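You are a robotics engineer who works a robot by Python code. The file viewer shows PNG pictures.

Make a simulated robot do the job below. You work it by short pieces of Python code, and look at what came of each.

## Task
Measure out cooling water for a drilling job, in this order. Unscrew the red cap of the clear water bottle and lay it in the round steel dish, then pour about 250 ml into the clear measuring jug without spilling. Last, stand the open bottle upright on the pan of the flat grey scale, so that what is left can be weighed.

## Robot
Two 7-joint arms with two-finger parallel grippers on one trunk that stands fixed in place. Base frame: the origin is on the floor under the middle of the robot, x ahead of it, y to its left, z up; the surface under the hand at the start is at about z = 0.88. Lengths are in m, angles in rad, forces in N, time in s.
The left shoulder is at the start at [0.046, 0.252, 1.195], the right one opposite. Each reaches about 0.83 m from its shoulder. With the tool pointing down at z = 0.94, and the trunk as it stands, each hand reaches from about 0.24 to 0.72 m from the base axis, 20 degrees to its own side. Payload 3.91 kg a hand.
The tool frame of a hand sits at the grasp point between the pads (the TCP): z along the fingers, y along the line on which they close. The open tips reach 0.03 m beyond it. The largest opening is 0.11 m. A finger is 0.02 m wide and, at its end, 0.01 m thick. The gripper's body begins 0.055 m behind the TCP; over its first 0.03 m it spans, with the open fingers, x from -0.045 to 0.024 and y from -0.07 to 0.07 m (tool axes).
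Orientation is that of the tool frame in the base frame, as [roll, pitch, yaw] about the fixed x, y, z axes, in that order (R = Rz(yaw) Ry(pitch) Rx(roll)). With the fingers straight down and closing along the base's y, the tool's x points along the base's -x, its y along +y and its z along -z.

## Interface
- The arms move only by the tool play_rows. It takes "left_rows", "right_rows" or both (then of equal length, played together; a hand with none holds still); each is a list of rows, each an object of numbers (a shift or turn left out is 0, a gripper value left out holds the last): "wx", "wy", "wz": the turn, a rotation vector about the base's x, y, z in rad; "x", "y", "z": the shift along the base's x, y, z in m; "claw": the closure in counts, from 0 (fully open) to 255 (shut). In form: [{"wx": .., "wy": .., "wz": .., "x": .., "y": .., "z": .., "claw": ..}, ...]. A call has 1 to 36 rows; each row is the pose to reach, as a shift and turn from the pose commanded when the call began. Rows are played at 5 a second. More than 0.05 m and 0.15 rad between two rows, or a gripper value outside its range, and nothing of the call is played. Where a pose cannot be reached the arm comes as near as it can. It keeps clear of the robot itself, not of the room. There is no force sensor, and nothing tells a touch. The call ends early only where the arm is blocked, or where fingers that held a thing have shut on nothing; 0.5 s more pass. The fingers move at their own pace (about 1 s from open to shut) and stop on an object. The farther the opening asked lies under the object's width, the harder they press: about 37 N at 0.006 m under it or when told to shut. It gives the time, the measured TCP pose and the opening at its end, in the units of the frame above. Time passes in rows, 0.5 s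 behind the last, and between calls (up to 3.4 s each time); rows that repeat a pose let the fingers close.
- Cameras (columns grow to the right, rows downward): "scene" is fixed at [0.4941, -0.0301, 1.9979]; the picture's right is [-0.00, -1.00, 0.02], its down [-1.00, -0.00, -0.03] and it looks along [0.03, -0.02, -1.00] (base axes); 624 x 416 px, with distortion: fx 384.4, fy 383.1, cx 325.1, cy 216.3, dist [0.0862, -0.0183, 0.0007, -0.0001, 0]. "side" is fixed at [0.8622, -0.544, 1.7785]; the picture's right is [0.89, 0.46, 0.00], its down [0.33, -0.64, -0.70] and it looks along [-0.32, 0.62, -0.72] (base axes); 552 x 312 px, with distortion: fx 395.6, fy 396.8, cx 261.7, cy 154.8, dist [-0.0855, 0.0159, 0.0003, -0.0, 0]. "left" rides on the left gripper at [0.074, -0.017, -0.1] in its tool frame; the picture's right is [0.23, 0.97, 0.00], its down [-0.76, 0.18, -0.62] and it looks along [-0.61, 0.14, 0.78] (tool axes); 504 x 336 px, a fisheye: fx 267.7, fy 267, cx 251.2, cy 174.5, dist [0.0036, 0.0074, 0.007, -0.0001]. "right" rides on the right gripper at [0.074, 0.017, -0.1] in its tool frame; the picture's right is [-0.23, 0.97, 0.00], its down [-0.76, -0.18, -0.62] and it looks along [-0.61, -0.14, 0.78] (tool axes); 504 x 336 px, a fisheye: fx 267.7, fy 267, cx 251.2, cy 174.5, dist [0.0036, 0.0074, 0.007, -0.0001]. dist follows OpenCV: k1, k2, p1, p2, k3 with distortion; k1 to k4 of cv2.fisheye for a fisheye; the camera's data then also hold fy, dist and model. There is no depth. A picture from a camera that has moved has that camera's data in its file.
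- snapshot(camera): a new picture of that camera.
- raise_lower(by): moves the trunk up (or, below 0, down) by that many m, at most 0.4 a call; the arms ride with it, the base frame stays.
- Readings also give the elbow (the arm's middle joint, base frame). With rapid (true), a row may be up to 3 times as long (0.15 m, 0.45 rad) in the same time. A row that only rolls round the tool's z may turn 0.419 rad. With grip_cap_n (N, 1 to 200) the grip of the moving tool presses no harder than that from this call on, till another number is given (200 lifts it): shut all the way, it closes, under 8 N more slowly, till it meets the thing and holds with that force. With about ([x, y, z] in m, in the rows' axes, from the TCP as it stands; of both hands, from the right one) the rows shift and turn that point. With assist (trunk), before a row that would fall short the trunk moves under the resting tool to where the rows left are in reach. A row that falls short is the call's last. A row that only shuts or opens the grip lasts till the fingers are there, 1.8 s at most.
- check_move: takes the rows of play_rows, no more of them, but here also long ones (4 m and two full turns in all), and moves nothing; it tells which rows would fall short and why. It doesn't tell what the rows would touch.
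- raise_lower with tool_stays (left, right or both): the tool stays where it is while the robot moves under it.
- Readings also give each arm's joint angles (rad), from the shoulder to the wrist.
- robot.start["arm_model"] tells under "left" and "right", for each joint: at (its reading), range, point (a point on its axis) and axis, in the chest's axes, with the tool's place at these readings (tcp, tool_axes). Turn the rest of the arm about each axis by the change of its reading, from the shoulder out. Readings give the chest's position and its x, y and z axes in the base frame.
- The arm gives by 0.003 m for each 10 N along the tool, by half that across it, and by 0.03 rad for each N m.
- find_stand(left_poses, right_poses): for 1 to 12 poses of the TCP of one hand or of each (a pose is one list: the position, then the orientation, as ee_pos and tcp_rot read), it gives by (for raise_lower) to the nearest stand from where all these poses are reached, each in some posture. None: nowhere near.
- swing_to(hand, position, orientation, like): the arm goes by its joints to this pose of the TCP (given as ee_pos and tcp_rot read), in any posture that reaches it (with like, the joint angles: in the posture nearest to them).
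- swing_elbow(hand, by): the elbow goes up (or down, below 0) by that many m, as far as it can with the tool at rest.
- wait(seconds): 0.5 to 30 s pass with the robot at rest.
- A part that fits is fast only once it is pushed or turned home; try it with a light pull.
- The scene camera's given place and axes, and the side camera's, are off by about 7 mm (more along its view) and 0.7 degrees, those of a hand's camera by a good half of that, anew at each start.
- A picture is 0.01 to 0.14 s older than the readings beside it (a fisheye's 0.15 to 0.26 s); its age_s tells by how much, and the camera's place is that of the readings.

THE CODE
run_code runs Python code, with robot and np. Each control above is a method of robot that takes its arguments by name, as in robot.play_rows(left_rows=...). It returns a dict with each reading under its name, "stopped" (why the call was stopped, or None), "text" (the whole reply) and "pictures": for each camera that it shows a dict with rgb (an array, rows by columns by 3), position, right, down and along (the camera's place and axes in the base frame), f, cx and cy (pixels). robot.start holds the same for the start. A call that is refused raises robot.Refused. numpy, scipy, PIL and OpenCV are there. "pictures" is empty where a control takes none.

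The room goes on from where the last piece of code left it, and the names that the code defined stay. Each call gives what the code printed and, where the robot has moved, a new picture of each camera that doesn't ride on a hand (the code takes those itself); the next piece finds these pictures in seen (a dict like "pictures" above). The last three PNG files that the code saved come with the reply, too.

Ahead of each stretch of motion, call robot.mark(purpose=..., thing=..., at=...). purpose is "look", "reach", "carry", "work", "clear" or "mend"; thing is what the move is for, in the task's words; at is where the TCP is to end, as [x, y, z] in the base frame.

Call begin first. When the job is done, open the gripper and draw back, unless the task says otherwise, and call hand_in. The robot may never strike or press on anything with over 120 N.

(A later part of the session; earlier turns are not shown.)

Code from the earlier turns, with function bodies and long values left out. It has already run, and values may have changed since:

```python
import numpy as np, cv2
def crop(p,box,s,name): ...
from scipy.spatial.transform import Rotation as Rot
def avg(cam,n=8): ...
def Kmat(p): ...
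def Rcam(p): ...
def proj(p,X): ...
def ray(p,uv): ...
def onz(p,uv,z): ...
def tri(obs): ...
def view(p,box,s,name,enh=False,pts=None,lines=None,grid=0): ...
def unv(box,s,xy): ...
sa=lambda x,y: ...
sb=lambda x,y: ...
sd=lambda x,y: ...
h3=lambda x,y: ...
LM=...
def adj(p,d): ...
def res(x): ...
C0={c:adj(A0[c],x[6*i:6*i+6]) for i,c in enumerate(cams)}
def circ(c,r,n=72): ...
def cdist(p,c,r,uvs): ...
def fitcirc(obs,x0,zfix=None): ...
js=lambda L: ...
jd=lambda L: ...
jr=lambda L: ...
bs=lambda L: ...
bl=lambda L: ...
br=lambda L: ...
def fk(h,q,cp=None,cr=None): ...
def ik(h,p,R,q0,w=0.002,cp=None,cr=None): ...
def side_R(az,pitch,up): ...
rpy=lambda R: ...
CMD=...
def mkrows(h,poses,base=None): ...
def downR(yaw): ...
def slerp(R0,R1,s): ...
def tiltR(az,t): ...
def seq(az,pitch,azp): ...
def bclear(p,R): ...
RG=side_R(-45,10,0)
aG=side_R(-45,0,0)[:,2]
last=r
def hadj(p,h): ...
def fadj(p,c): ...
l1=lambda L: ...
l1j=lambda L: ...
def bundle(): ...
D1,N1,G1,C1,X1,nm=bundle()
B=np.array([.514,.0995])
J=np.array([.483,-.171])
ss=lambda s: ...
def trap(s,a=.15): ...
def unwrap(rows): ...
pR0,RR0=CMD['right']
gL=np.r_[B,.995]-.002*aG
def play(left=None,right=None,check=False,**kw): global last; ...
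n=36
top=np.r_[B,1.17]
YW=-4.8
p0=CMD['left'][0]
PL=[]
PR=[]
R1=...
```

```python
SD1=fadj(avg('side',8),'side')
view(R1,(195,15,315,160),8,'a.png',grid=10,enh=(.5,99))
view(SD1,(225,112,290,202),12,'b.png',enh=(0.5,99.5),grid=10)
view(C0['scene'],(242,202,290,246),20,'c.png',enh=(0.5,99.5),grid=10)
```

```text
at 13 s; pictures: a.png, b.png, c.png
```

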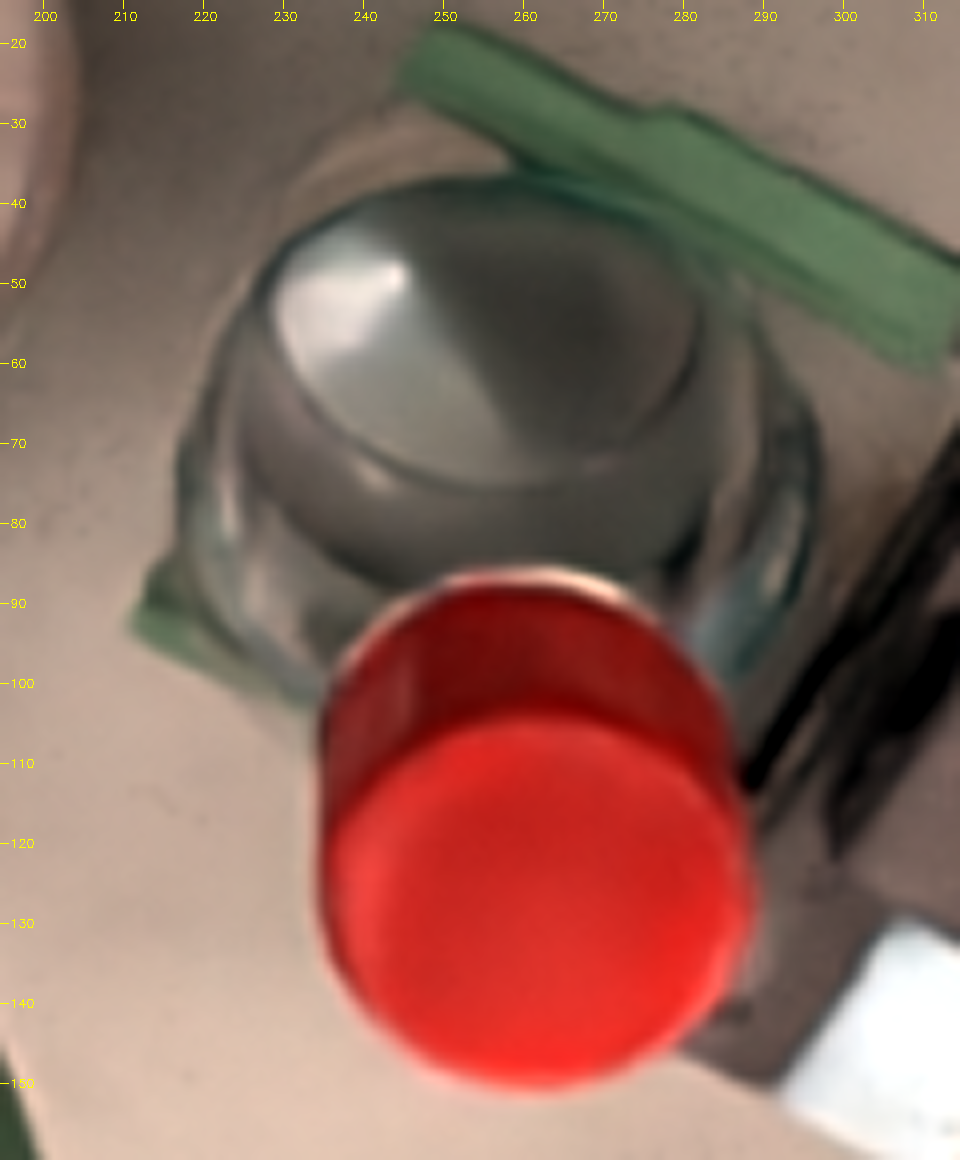

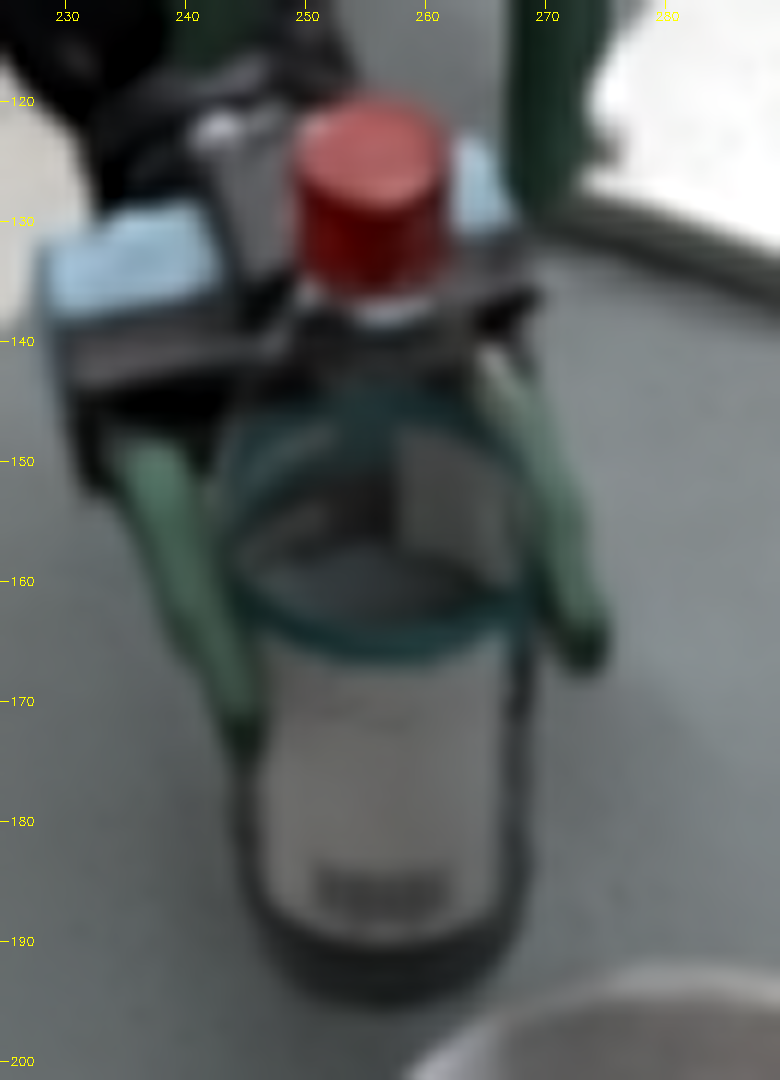

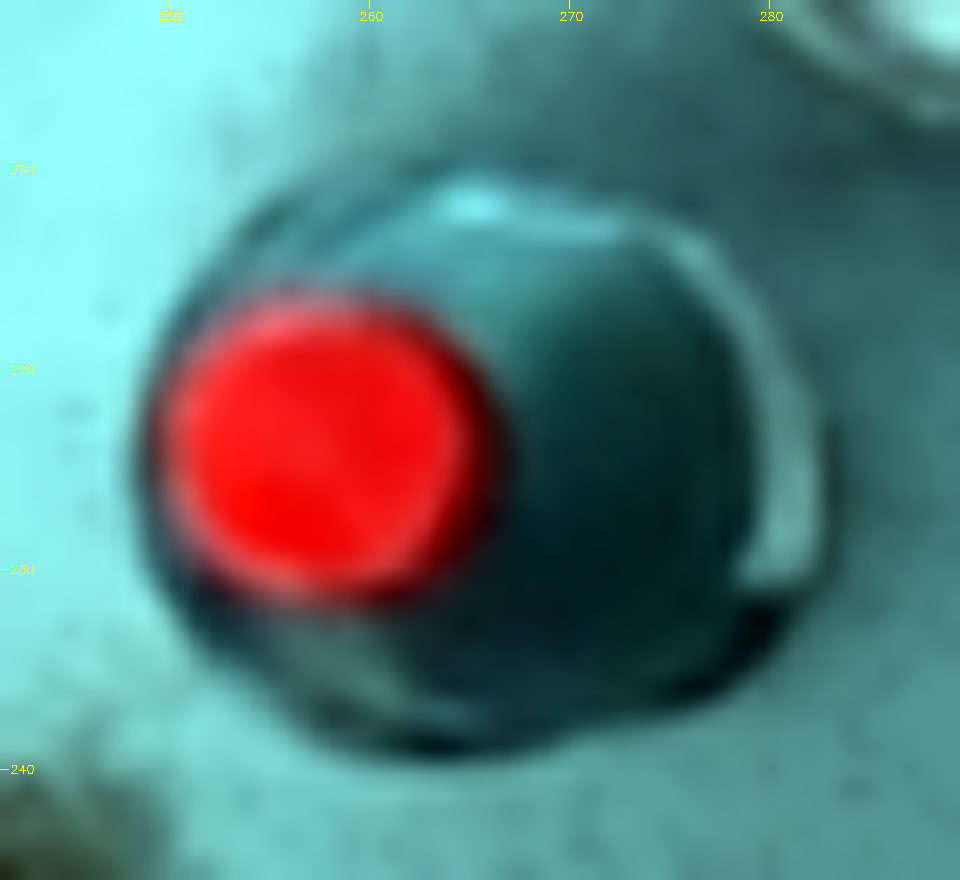

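```python
r1=lambda L:[unv((195,15),8,q) for q in L]
o1=(R1,r1([(322,890),(345,815),(420,745),(530,716),(640,735),(720,800),(757,900),(730,990),(650,1065),(530,1096),(420,1068),(345,990)]))
o2=(SD1,bs([(373,97),(295,155),(452,155),(373,208)]))
print(fitcirc([o1,o2],[.51,.1,1.126,.017])); 
for z in(1.124,1.127): print(fitcirc([o1],[.51,.1,1.126,.017],zfix=z))
print(tri([(R1,h3(721,678)),(C1['scene'],LM['green']['scene']),(C1['side'],LM['green']['side'])]))
print(tri([(R1,h3(320,234)),(C1['scene'],LM['knob']['scene']),(C1['side'],LM['knob']['side'])]))
pr=np.array(last['right_ee_pos']);Rr=Rot.from_euler('xyz',last['right_tcp_rot']).as_matrix()
print(proj(R1,[pr+Rr@[.0083,s*.0345,.026] for s in(-1,1)]),h3(573,410),h3(952,332))
pl=np.array(last['left_ee_pos']);Rl=Rot.from_euler('xyz',last['left_tcp_rot']).as_matrix()
view(R1,(195,15,315,160),8,'a.png',pts=[pl+Rl@[x,s*y,.027] for s in(-1,1) for y in(.0346,.0446) for x in (-.008,.008)],lines=[circ((.5115,.103,1.0195),.0375,60),circ((.5115,.103,1.1),.016,60)])
```

```text
(array([0.5131, 0.1086, 1.1201, 0.0172]), np.float64(0.28))
(array([0.5126, 0.1065, 1.124 , 0.0168]), np.float64(0.18))
(array([0.5122, 0.1049, 1.127 , 0.0165]), np.float64(0.18))
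(array([0.63475437, 0.3844581 , 0.9400071 ]), [array([-1.2, -1.6]), array([-0.6,  0. ]), array([-0.2, -0.8])])
(array([0.73992281, 0.05560164, 0.89552365]), [array([-0.4, -1.8]), array([-0.7,  0.1]), array([ 0.5, -0.2])])
[[190.66159916 137.14330009]
 [315.5890152  111.40275176]] [190.66666667 136.33333333] [317.         110.33333333]
at 13 s; pictures: a.png
```

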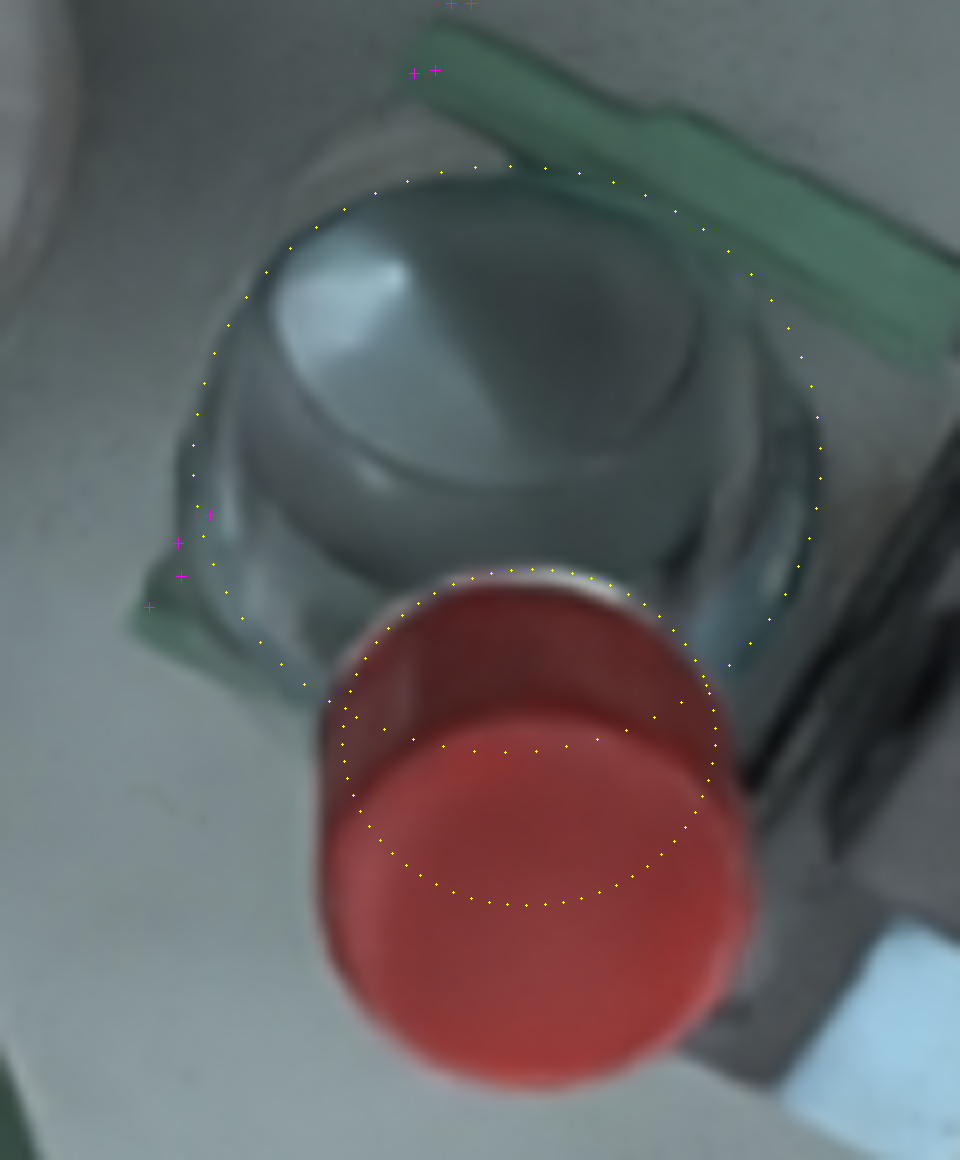

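```python
CAP=np.array([.5113,.1032]); p0=CMD['right'][0]; g=np.r_[CAP,1.135]
robot.mark(purpose='reach',thing='red cap',at=[float(v) for v in g])
play(right=[(p0+(g-p0)*ss(i/5),downR(YW),100+35*ss(i/5)) for i in range(1,6)],grip_cap_n=200)
R2=hadj(avg('right',6),'right'); SD2=fadj(avg('side',6),'side')
view(R2,(160,80,350,230),6,'a.png',grid=10,lines=[circ((.5123,.1035,1.126),.0166,40)])
view(SD2,(225,100,290,190),10,'b.png',enh=(0.5,99.5),grid=10)
```

```text
stopped: None
t: 14.3
left_ee_pos: [0.5124, 0.0999, 0.9959]
left_tcp_rot: [3.112, 1.396, 2.325]
left_grip_width: 0.0692
left_joint angles: [1.038, 0.862, -1.054, 2.091, 0.182, -0.37, 0.831]
left_elbow: [0.207, 0.4879, 1.0185]
right_ee_pos: [0.5104, 0.1032, 1.1333]
right_tcp_rot: [-3.138, 0.001, -1.657]
right_grip_width: 0.0531
right_joint angles: [2.253, -0.192, -1.677, 0.934, -1.216, 1.627, 2.777]
right_elbow: [0.3505, -0.1605, 1.2931]
right joints allow a turn about the tool's z of: [0.175, -5.76]
chest position: [0.0277, -0.0015, 1.2014]
at 14 s; pictures: scene, side, a.png, b.png
```

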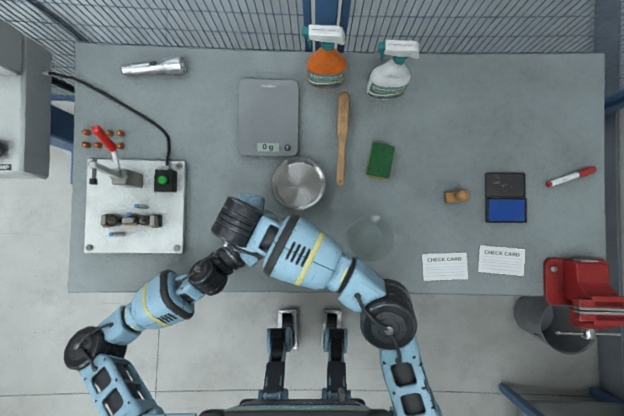

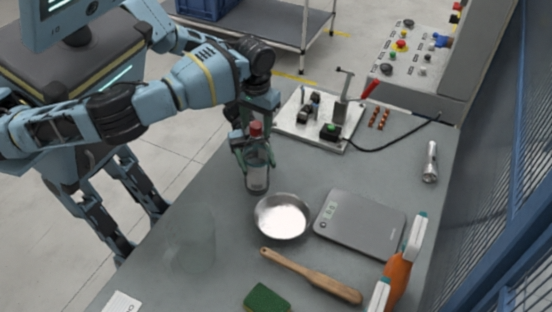

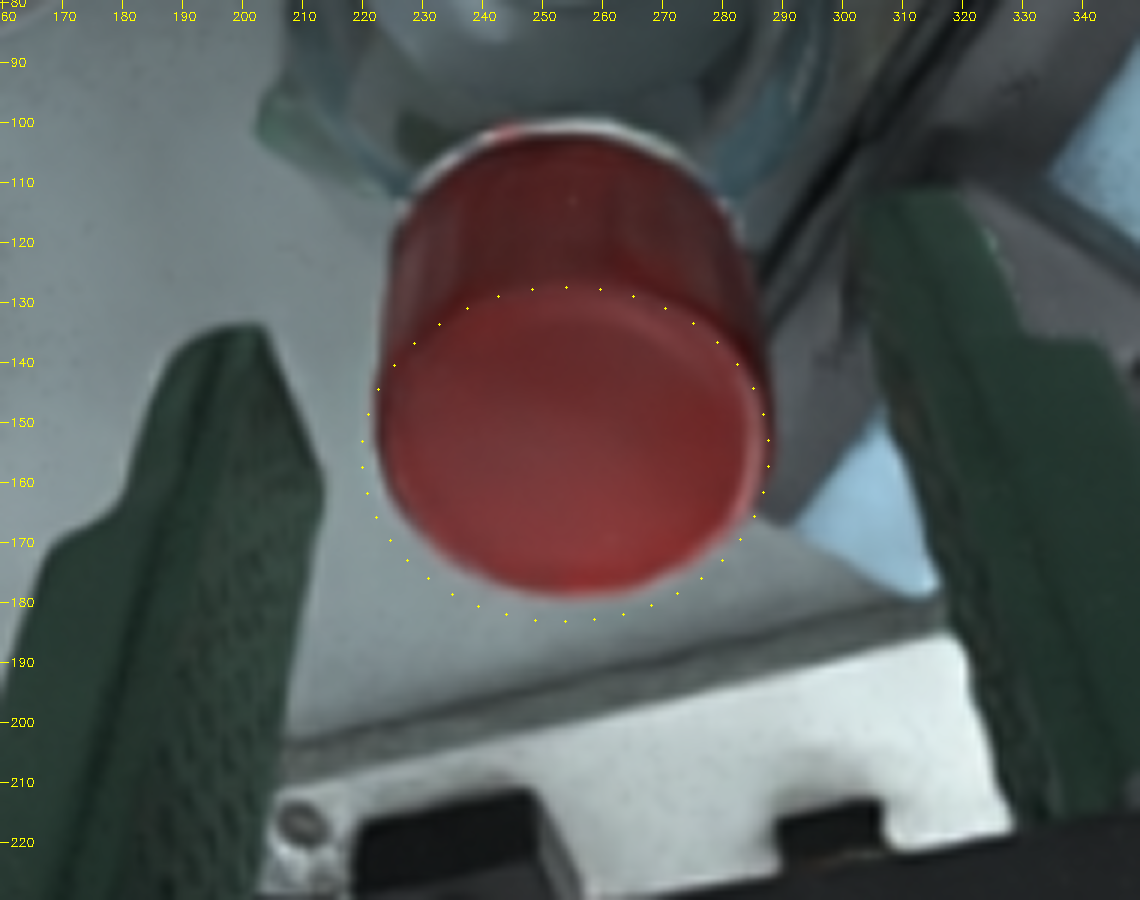

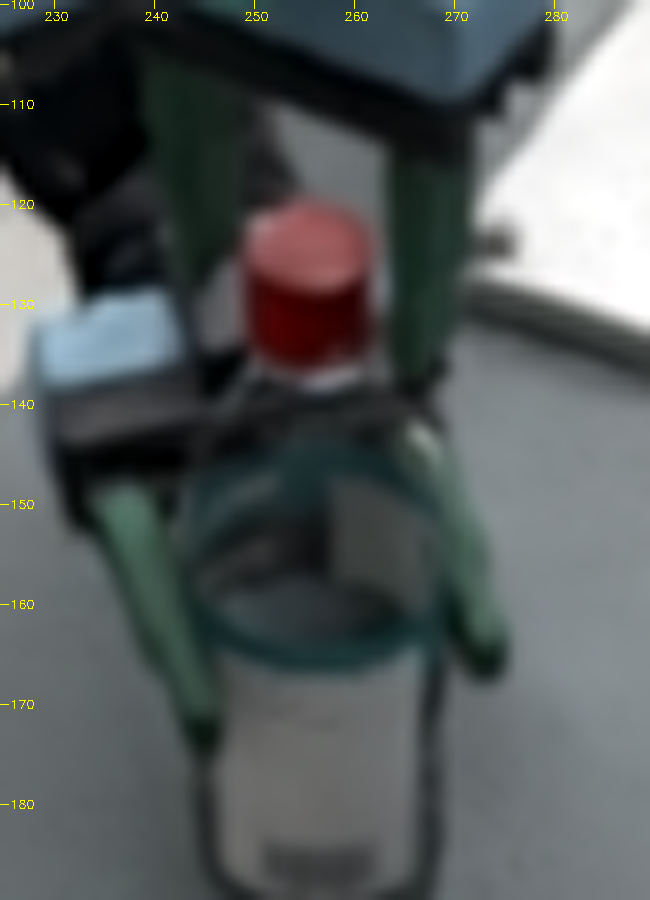

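```python
g=CMD['right'][0].copy()
robot.mark(purpose='work',thing='red cap',at=[float(g[0]),float(g[1]),float(g[2]+.0027)])
n=26; TURN=5.6
PR=[(g,downR(YW),255)]+[(g+[0,0,.0027*trap(i/n)],downR(YW+TURN*trap(i/n)),255) for i in range(1,n+1)]
try:
    play(right=PR)
    R3=hadj(avg('right',6),'right'); SD3=fadj(avg('side',6),'side'); L3=hadj(avg('left',3),'left')
    view(R3,(140,40,370,230),5,'a.png',grid=10)
    view(SD3,(225,100,290,200),10,'b.png',enh=(0.5,99.5),grid=10)
    view(L3,(0,0,504,336),2,'c.png',grid=20)
except robot.Refused as e: print('refused',e)
```

```text
stopped: None
t: 20.5
left_ee_pos: [0.5121, 0.0999, 0.9959]
left_tcp_rot: [3.105, 1.395, 2.32]
left_grip_width: 0.0695
left_joint angles: [1.042, 0.864, -1.056, 2.094, 0.183, -0.374, 0.827]
left_elbow: [0.209, 0.4877, 1.0247]
right_ee_pos: [0.5124, 0.1031, 1.1353]
right_tcp_rot: [-3.141, -0.001, -2.337]
right_grip_width: 0.0334
right_joint angles: [2.128, -0.201, -1.428, 0.913, -1.475, 1.772, -2.81]
right_elbow: [0.3588, -0.1552, 1.2619]
right joints allow a turn about the tool's z of: [5.76, -0.175]
chest position: [0.0279, -0.0012, 1.2014]
at 20 s; pictures: scene, side, a.png, b.png, c.png
```

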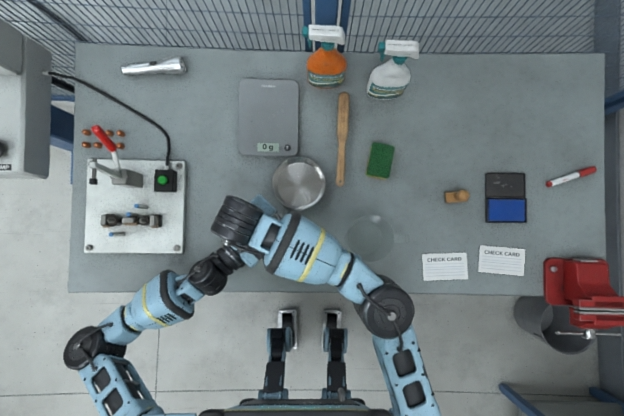

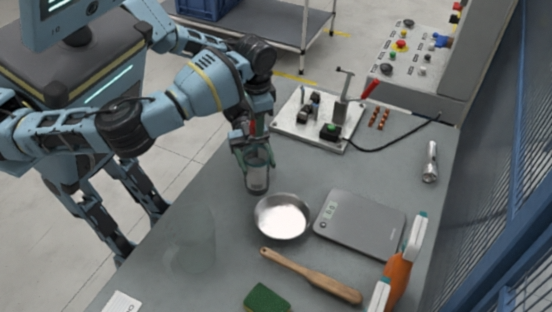

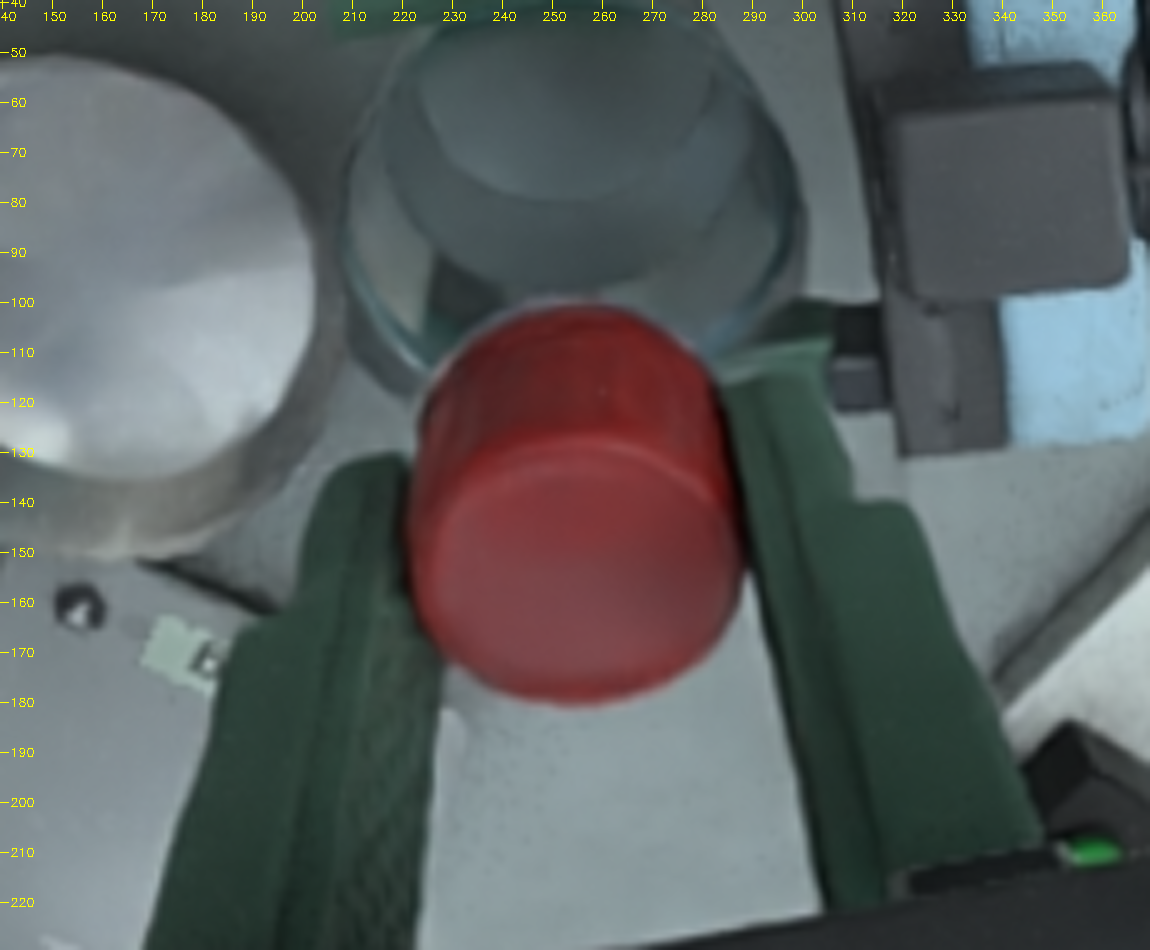

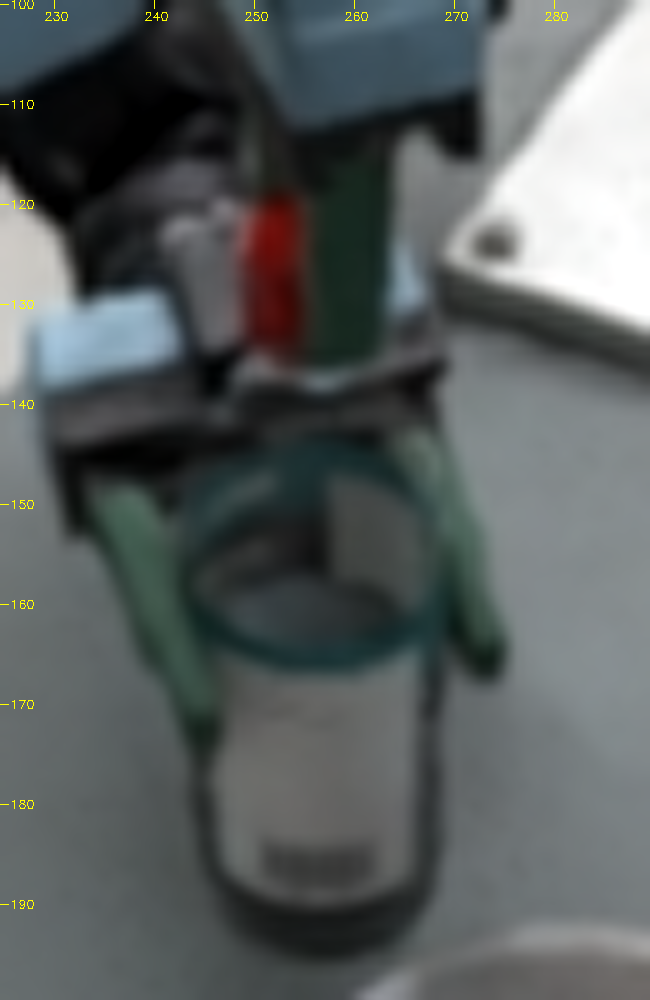

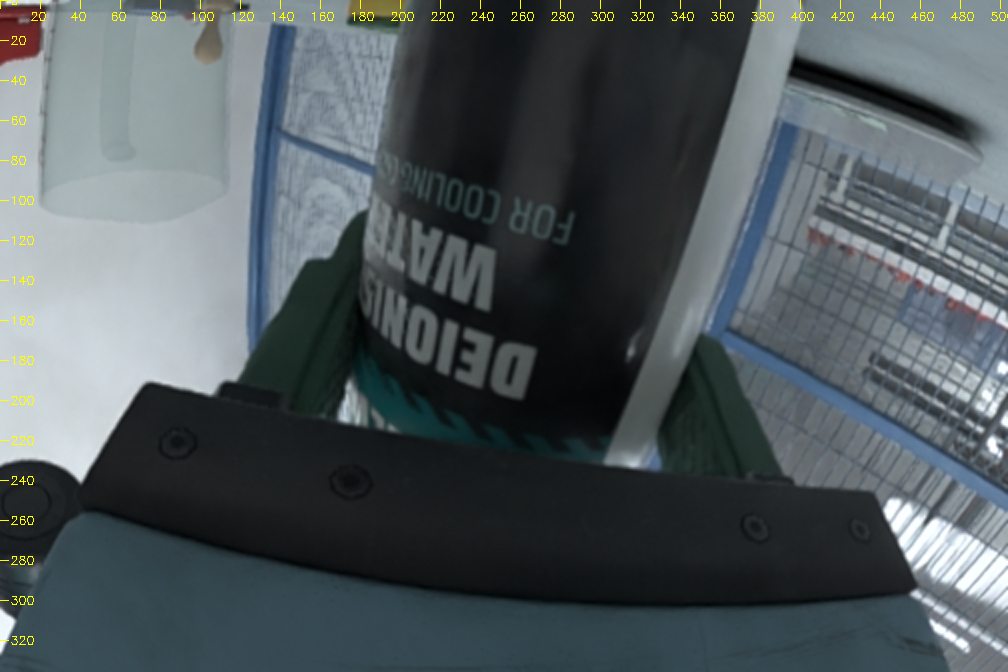

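```python
g,Rr=CMD['right']
robot.mark(purpose='work',thing='red cap',at=[float(g[0]),float(g[1]),float(g[2]+.006)])
play(right=[(g+[0,0,.006*i/3],Rr,255) for i in (1,2,3)])
R4=hadj(avg('right',6),'right'); SD4=fadj(avg('side',6),'side'); L4=hadj(avg('left',3),'left')
view(R4,(140,40,370,230),5,'a.png',grid=10)
view(SD4,(225,100,290,200),10,'b.png',enh=(0.5,99.5),grid=10)
def shift(a,b,box):
    f=lambda p:p['rgbf'][box[1]:box[3],box[0]:box[2]].mean(2).astype(np.float32)
    M=np.eye(2,3,dtype=np.float32); cc,M=cv2.findTransformECC(f(a),f(b),M,cv2.MOTION_TRANSLATION,(3,100,1e-5),None,1); return M[:,2].round(2),round(cc,3)
print('bottle in side',shift(SD3,SD4,(240,170,272,198)),'jug in left',shift(L3,L4,(10,10,130,120)),'bottle in left',shift(L3,L4,(200,100,300,200)))
```

```text
stopped: None
t: 21.5
left_ee_pos: [0.5123, 0.1004, 0.996]
left_tcp_rot: [3.127, 1.395, 2.341]
left_grip_width: 0.0695
left_joint angles: [1.038, 0.864, -1.052, 2.093, 0.182, -0.372, 0.831]
left_elbow: [0.2063, 0.4901, 1.0201]
right_ee_pos: [0.5116, 0.1051, 1.1421]
right_tcp_rot: [-3.139, -0.002, -2.34]
right_grip_width: 0.0334
right_joint angles: [2.138, -0.208, -1.424, 0.901, -1.471, 1.78, -2.81]
right_elbow: [0.3583, -0.1536, 1.2666]
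right joints allow a turn about the tool's z of: [5.76, -0.175]
chest position: [0.0277, -0.0013, 1.2014]
bottle in side (array([ 0.16, -0.32], dtype=float32), 0.923) jug in left (array([-0.49, -0.8 ], dtype=float32), 0.933) bottle in left (array([ 0.01, -0.01], dtype=float32), 0.999)
at 21 s; pictures: scene, side, a.png, b.png
```

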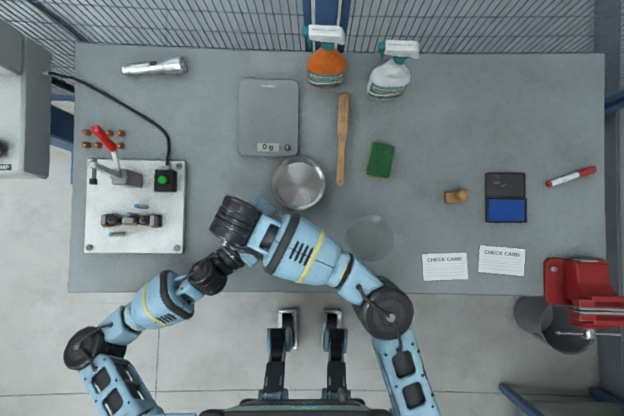

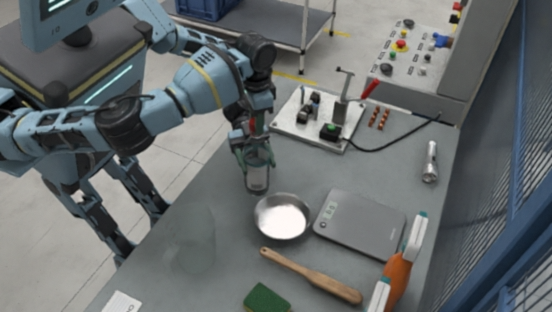

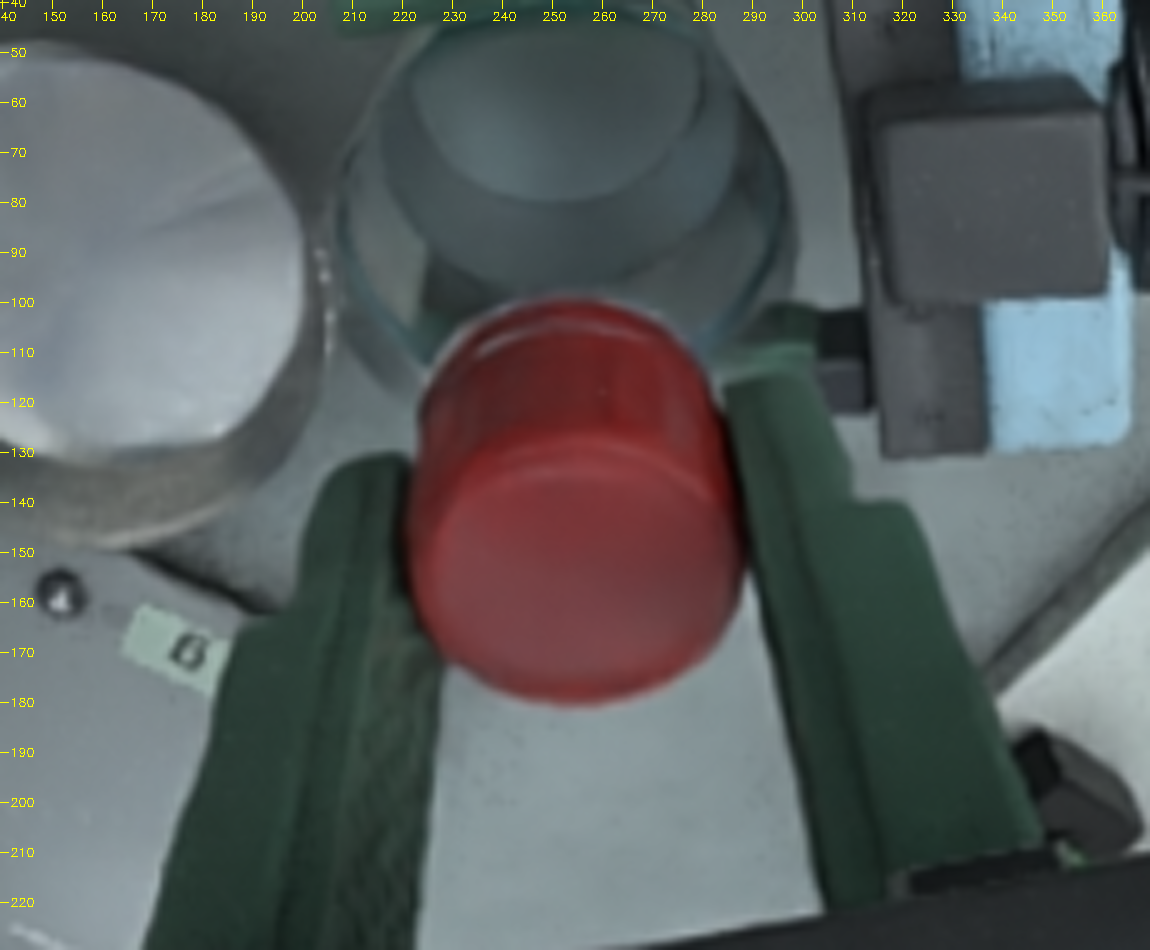

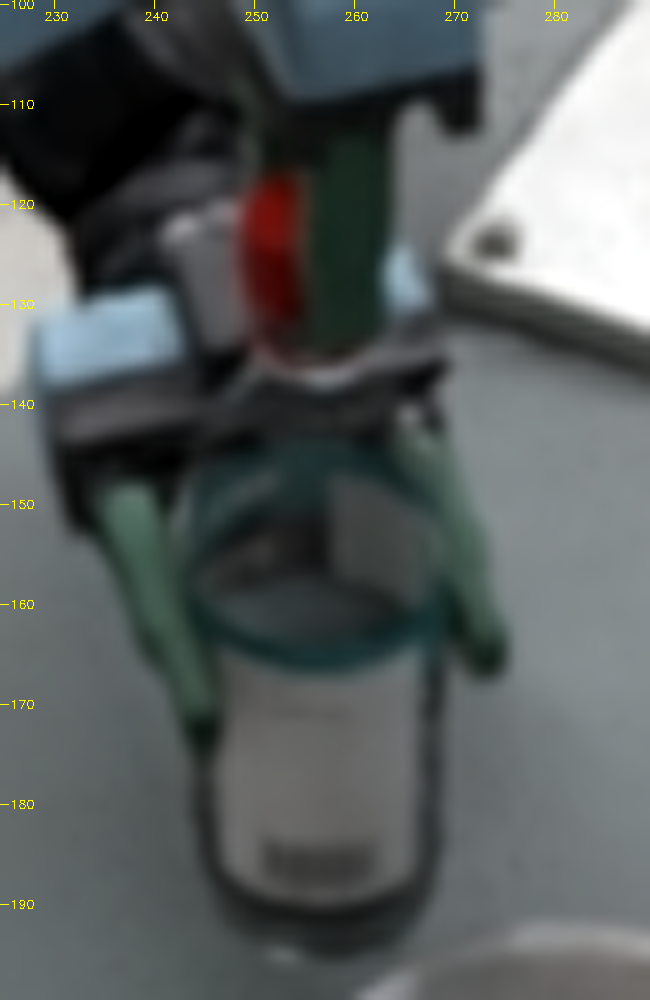

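```python
fl=fitcirc([(R1,[h3(343,85),h3(375,165),h3(460,207),h3(550,175),h3(597,80),h3(570,10),h3(360,20)]),
 (R4,[unv((140,40),5,q) for q in [(40,52),(170,85),(265,170),(303,300),(270,395),(160,460),(60,468)]]),
 (C1['side'],[sd(790,533),sd(850,565),sd(864,605),sd(720,546)]),
 (C1['scene'],[sa(1145,461),sa(1253,567)])],[.635,.018,.886,.06]); print(fl)
dr=fitcirc([(R1,[h3(296,90),h3(335,195),h3(450,248),h3(560,205),h3(616,80)]),
 (C1['scene'],[sa(1148,435),sa(1278,565),sa(1148,699),sa(1017,565),sa(1240,473),sa(1240,658),sa(1055,658)]),
 (C1['side'],[sd(772,492),sd(659,580),sd(884,580),sd(772,677),sd(692,518),sd(852,520)])],[.635,.018,.92,.074]); print(dr)
from scipy.interpolate import PchipInterpolator
def path(ts,pts,n):
    ts=np.array(ts,float); pts=np.array(pts,float)
    f=PchipInterpolator(np.r_[ts[0]-1,ts,ts[-1]+1],np.vstack([pts[0],pts,pts[-1]]))
    return f(np.linspace(ts[0],ts[-1],n+1)[1:])
g,Rr=CMD['right']; DP=np.array([.628,.008])
W=path([0,4,11,19],[np.r_[g,.8],np.r_[g[:2],1.170,.8],np.r_[.615,.012,1.12,.7],np.r_[DP,.935,.7]],19); print(W.round(3))
PR=[(w[:3],downR(w[3]),255) for w in W]
play(right=PR+[(np.r_[DP,.915],downR(.7),255)],check=True)
q=np.array(last['right_joint angles'])
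for p,R,_ in PR[::3]:
    q,e=ik('right',p,R,q); print(q.round(2),fk('right',q)[2][3].round(2))
```

```text
(array([0.6364, 0.0213, 0.8859, 0.0644]), np.float64(1.12))
(array([0.6351, 0.0213, 0.9154, 0.0762]), np.float64(1.01))
[[0.511 0.103 1.148 0.8  ]
 [0.511 0.103 1.157 0.8  ]
 [0.511 0.103 1.166 0.8  ]
 [0.511 0.103 1.17  0.8  ]
 [0.517 0.098 1.169 0.794]
 [0.531 0.086 1.164 0.78 ]
 [0.55  0.068 1.158 0.761]
 [0.571 0.049 1.15  0.739]
 [0.591 0.031 1.141 0.72 ]
 [0.607 0.018 1.131 0.706]
 [0.615 0.012 1.12  0.7  ]
 [0.618 0.011 1.104 0.7  ]
 [0.62  0.01  1.079 0.7  ]
 [0.623 0.01  1.049 0.7  ]
 [0.624 0.009 1.017 0.7  ]
 [0.626 0.009 0.986 0.7  ]
 [0.627 0.008 0.96  0.7  ]
 [0.628 0.008 0.942 0.7  ]
 [0.628 0.008 0.935 0.7  ]]
check: right hand would fall short: row 9, 10, 11, 12, 13, 14, 15, 16, 17, 18, 19, 20 (row 9: joint 7 at its end (1 is at the shoulder); short by 0.014 m and 0.0 rad; the last pose is in reach with the trunk moved by -0.05 m; with assist the robot looks for a place from which the rows are in reach)
[ 2.15 -0.21 -1.42  0.9  -1.47  1.79 -2.81] [ 0.36 -0.16  1.27]
[ 2.18 -0.23 -1.4   0.84 -1.45  1.82 -2.83] [ 0.35 -0.15  1.28]
[ 2.16 -0.19 -1.43  0.76 -1.48  1.81 -2.93] [ 0.36 -0.16  1.27]
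[ 2.09 -0.1  -1.42  0.73 -1.57  1.76 -2.98] [ 0.37 -0.19  1.25]
[ 2.02 -0.07 -1.49  0.76 -1.57  1.67 -2.98] [ 0.37 -0.2   1.23]
[ 1.91 -0.07 -1.61  0.76 -1.57  1.51 -2.98] [ 0.38 -0.2   1.19]
[ 1.85 -0.07 -1.69  0.75 -1.57  1.41 -2.98] [ 0.37 -0.2   1.17]
at 21 s; pictures: scene, side
```

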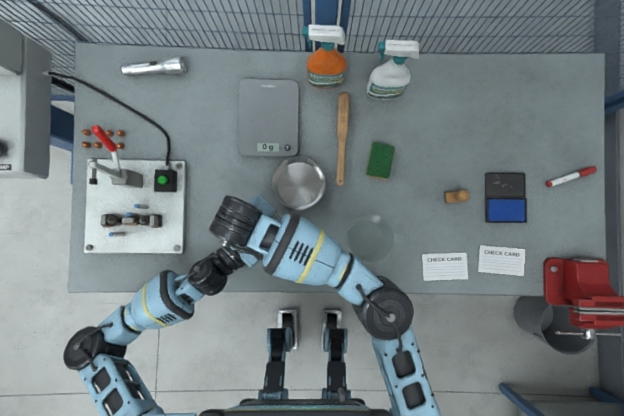

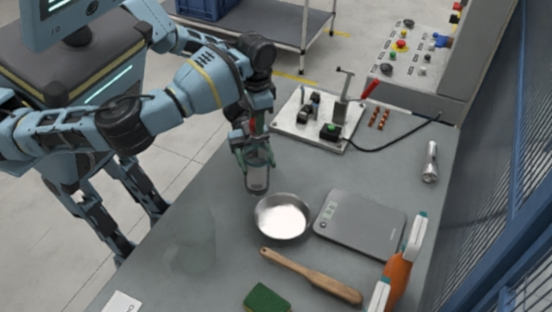

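```python
for DP,yw in (([.628,.008],.35),([.622,.004],.35),([.615,-.002],.35),([.615,-.002],.2)):
    W=path([0,4,11,19],[np.r_[g,.8],np.r_[g[:2],1.170,.8],np.r_[DP[0]-.005,DP[1]+.004,1.12,yw],np.r_[DP,.935,yw]],19)
    PR=[(w[:3],downR(w[3]),255) for w in W]
    print(DP,yw); play(right=PR+[(np.r_[DP,.915],downR(yw),255)],check=True)
```

```text
[0.628, 0.008] 0.35
check: right hand would fall short: row 10, 11, 12 (row 10: the arm would meet the robot's body; short by 0.01 m and 0.035 rad; the last pose is in reach with the trunk moved by -0.05 m; with assist the robot looks for a place from which the rows are in reach)
[0.622, 0.004] 0.35
check: every row is in reach
[0.615, -0.002] 0.35
check: every row is in reach
[0.615, -0.002] 0.2
check: every row is in reach
at 21 s; pictures: scene, side
```

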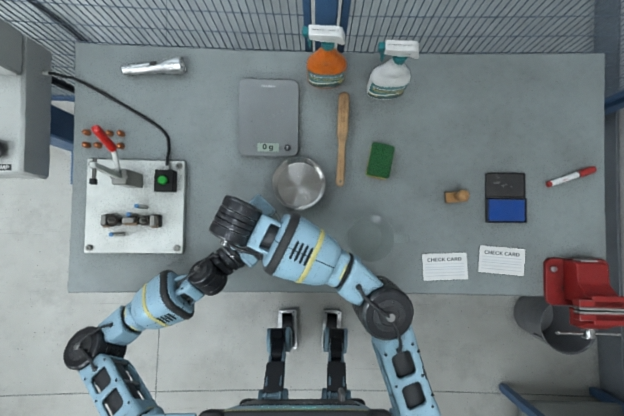

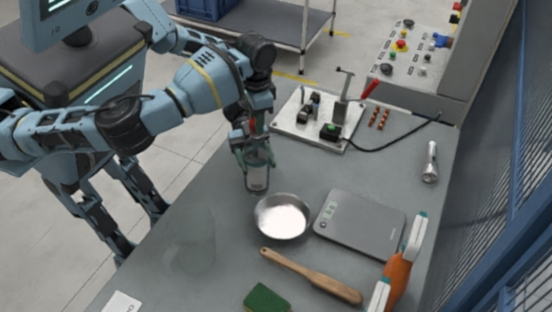

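```python
DP=np.array([.621,.004]); yw=.35
W=path([0,4,11,18,21],[np.r_[g,.8],np.r_[g[:2],1.170,.8],np.r_[DP[0]-.005,DP[1]+.004,1.12,yw],np.r_[DP,.94,yw],np.r_[DP,.9185,yw]],21)
PR=[(w[:3],downR(w[3]),255) for w in W]
print(np.abs(np.diff(W,axis=0)).max(0))
if play(right=PR,check=True):
    robot.mark(purpose='carry',thing='red cap',at=[.621,.004,.9185])
    play(right=PR)
    R5=hadj(avg('right',4),'right'); SD5=fadj(avg('side',8),'side'); L5=hadj(avg('left',4),'left')
    view(R5,(0,0,504,336),2,'a.png',grid=20)
    view(SD5,(215,100,335,260),7,'b.png',enh=(0.5,99.5),grid=10)
```

```text
[0.02194918 0.01999263 0.03301794 0.09577259]
check: every row is in reach
stopped: None
t: 25.9
left_ee_pos: [0.5123, 0.1, 0.9959]
left_tcp_rot: [3.112, 1.394, 2.329]
left_grip_width: 0.069
left_joint angles: [1.04, 0.862, -1.056, 2.089, 0.183, -0.372, 0.829]
left_elbow: [0.2084, 0.4868, 1.0211]
right_ee_pos: [0.6211, 0.005, 0.9241]
right_tcp_rot: [-3.141, 0.003, -2.787]
right_grip_width: 0.0334
right_joint angles: [1.791, -0.173, -1.595, 0.508, -1.635, 1.452, -2.808]
right_elbow: [0.3641, -0.165, 1.151]
right joints allow a turn about the tool's z of: [5.76, -0.175]
chest position: [0.0254, 0.0002, 1.2015]
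at 26 s; pictures: scene, side, a.png, b.png
```

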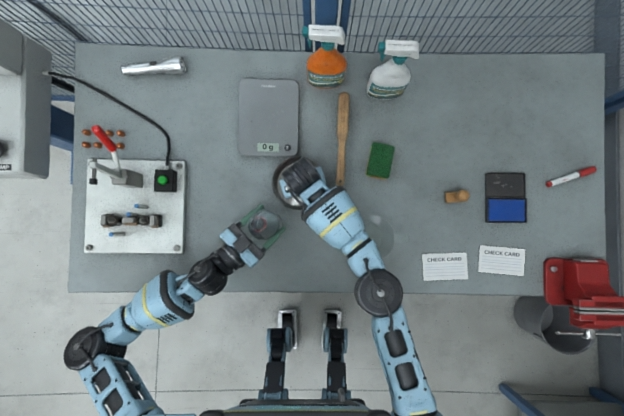

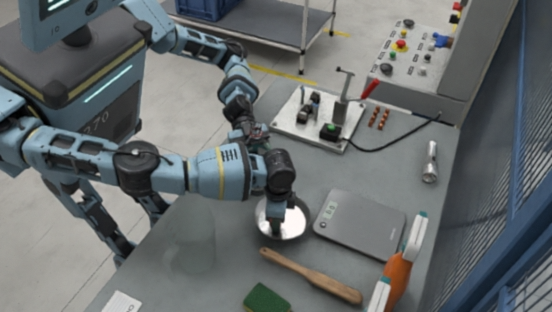

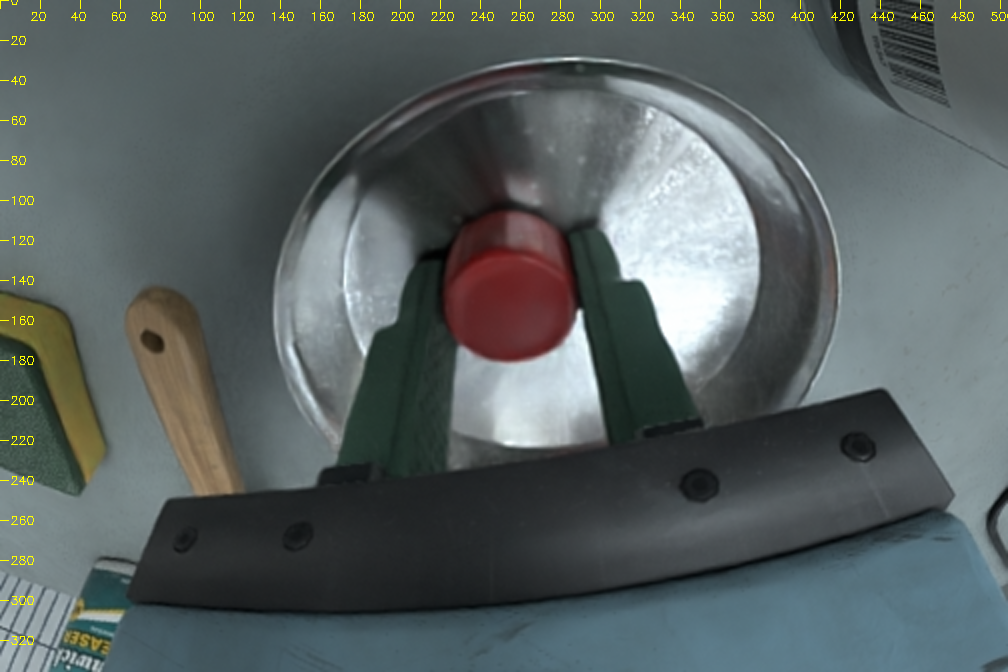

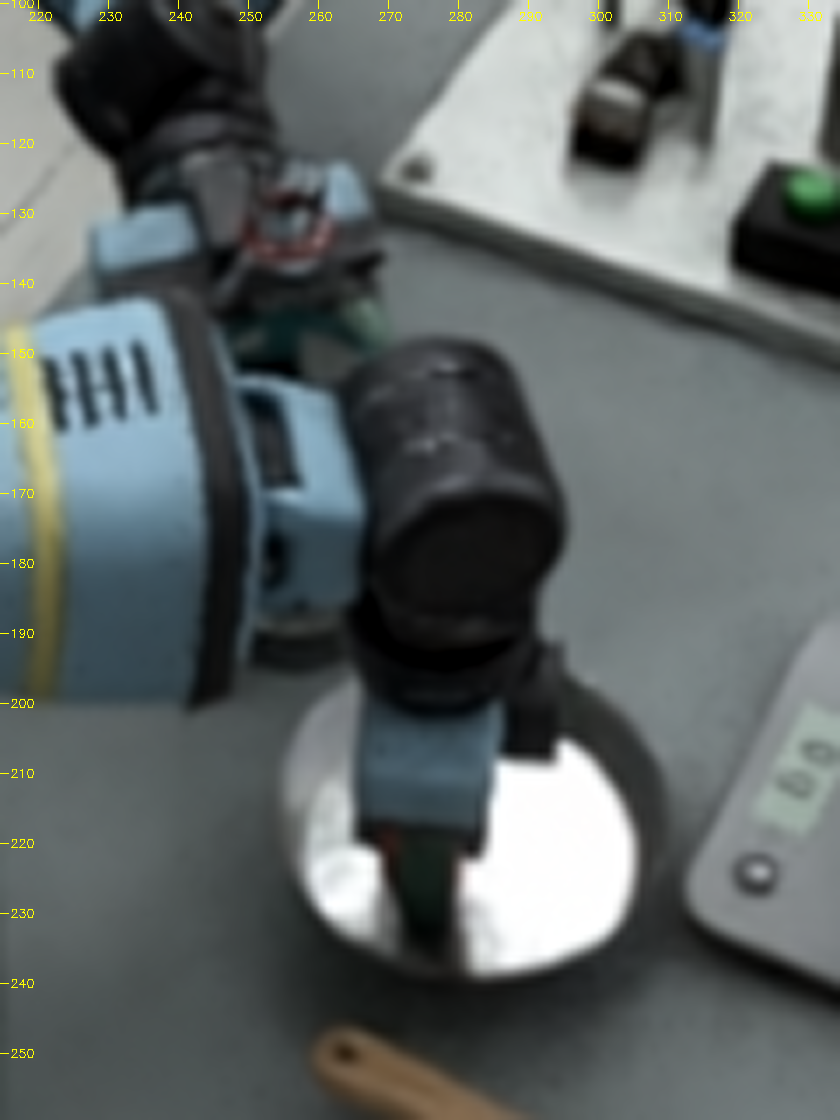

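```python
g,Rr=CMD['right']
def viewpose(azv,dist,zc,pitch):
    R=side_R(azv-180+8,pitch,0); cam=np.r_[J+dist*np.array([np.cos(np.radians(azv)),np.sin(np.radians(azv))]),zc]
    return cam-R@[.074,.017,-.1],R
for azv,pitch in ((230,38),(230,45),(220,45),(210,50),(240,40),(200,55)):
    pv,Rv=viewpose(azv,.29,1.02,pitch)
    W=path([0,6,13,20,25],[np.r_[g+[0,0,.005],0],np.r_[.60,-.02,1.09,0],np.r_[.46,-.2,1.14,.25],np.r_[pv[:2]+[0,-.005],1.09,.8],np.r_[pv,1]],25)
    PR=[(w[:3],slerp(Rr,Rv,w[3]),100) for w in W]
    print(azv,pitch,pv.round(3)); play(right=PR,check=True)
    q=np.array(last['right_joint angles'])
    for p,R,_ in PR[::3]:
        q,e=ik('right',p,R,q)
    print(q.round(2),round(e,4),fk('right',q)[2][3].round(2))
```

```text
230 38 [ 0.377 -0.297  1.017]
check: right hand would fall short: row 18, 19, 20, 21, 22, 23, 24, 25 (row 18: joint 7 at its end (1 is at the shoulder); short by 0.004 m and 0.017 rad; another posture of the arm reaches the last pose; with assist the robot looks for a place from which the rows are in reach)
[ 0.07  2.2  -0.34  2.33 -2.42 -0.31 -2.43] 0.0 [ 0.13 -0.53  1.37]
230 45 [ 0.376 -0.298  1.002]
check: right hand would fall short: row 19, 20, 21, 22, 23, 24, 25 (row 19: joint 7 at its end (1 is at the shoulder); short by 0.014 m and 0.07 rad; another posture of the arm reaches the last pose; with assist the robot looks for a place from which the rows are in reach)
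[ 2.61  1.48 -2.55  2.45 -1.93  0.59 -2.98] 0.0584 [ 0.1  -0.58  1.21]
220 45 [ 0.356 -0.277  1.002]
check: right hand would fall short: row 22, 23 (row 22: joint 4, 7 at its end (1 is at the shoulder); short by 0.024 m and 0.052 rad; another posture of the arm reaches the last pose; with assist the robot looks for a place from which the rows are in reach)
[ 0.36  1.83 -0.39  2.49 -1.84  0.36 -2.98] 0.0026 [ 0.07 -0.58  1.27]
210 50 [ 0.338 -0.255  0.991]
check: right hand would fall short: row 19, 20, 21, 22, 23, 24, 25 (row 19: joint 4 at its end (1 is at the shoulder); short by 0.014 m and 0.052 rad; the last pose is in reach with the trunk moved by 0.05 m; with assist the robot looks for a place from which the rows are in reach)
[ 1.9   1.53 -1.82  2.49 -2.    0.74 -2.75] 0.0388 [ 0.09 -0.58  1.19]
240 40 [ 0.4   -0.313  1.012]
check: right hand would fall short: row 17, 18, 19, 20, 21, 22, 23, 24, 25 (row 17: joint 7 at its end (1 is at the shoulder); short by 0.009 m and 0.035 rad; another posture of the arm reaches the last pose; with assist the robot looks for a place from which the rows are in reach)
[ 2.53  1.37 -2.55  2.39 -2.01  0.39 -2.98] 0.106 [ 0.13 -0.58  1.22]
200 55 [ 0.323 -0.23   0.981]
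check: right hand would fall short: row 18, 19, 20, 21, 22, 23, 24, 25 (row 18: joint 4 at its end (1 is at the shoulder); short by 0.006 m and 0.017 rad; the last pose is in reach with the trunk moved by -0.3 m; with assist the robot looks for a place from which the rows are in reach)
[ 1.97  1.32 -1.9   2.49 -2.15  0.94 -2.31] 0.0634 [ 0.16 -0.57  1.19]
at 26 s; pictures: scene, side
```

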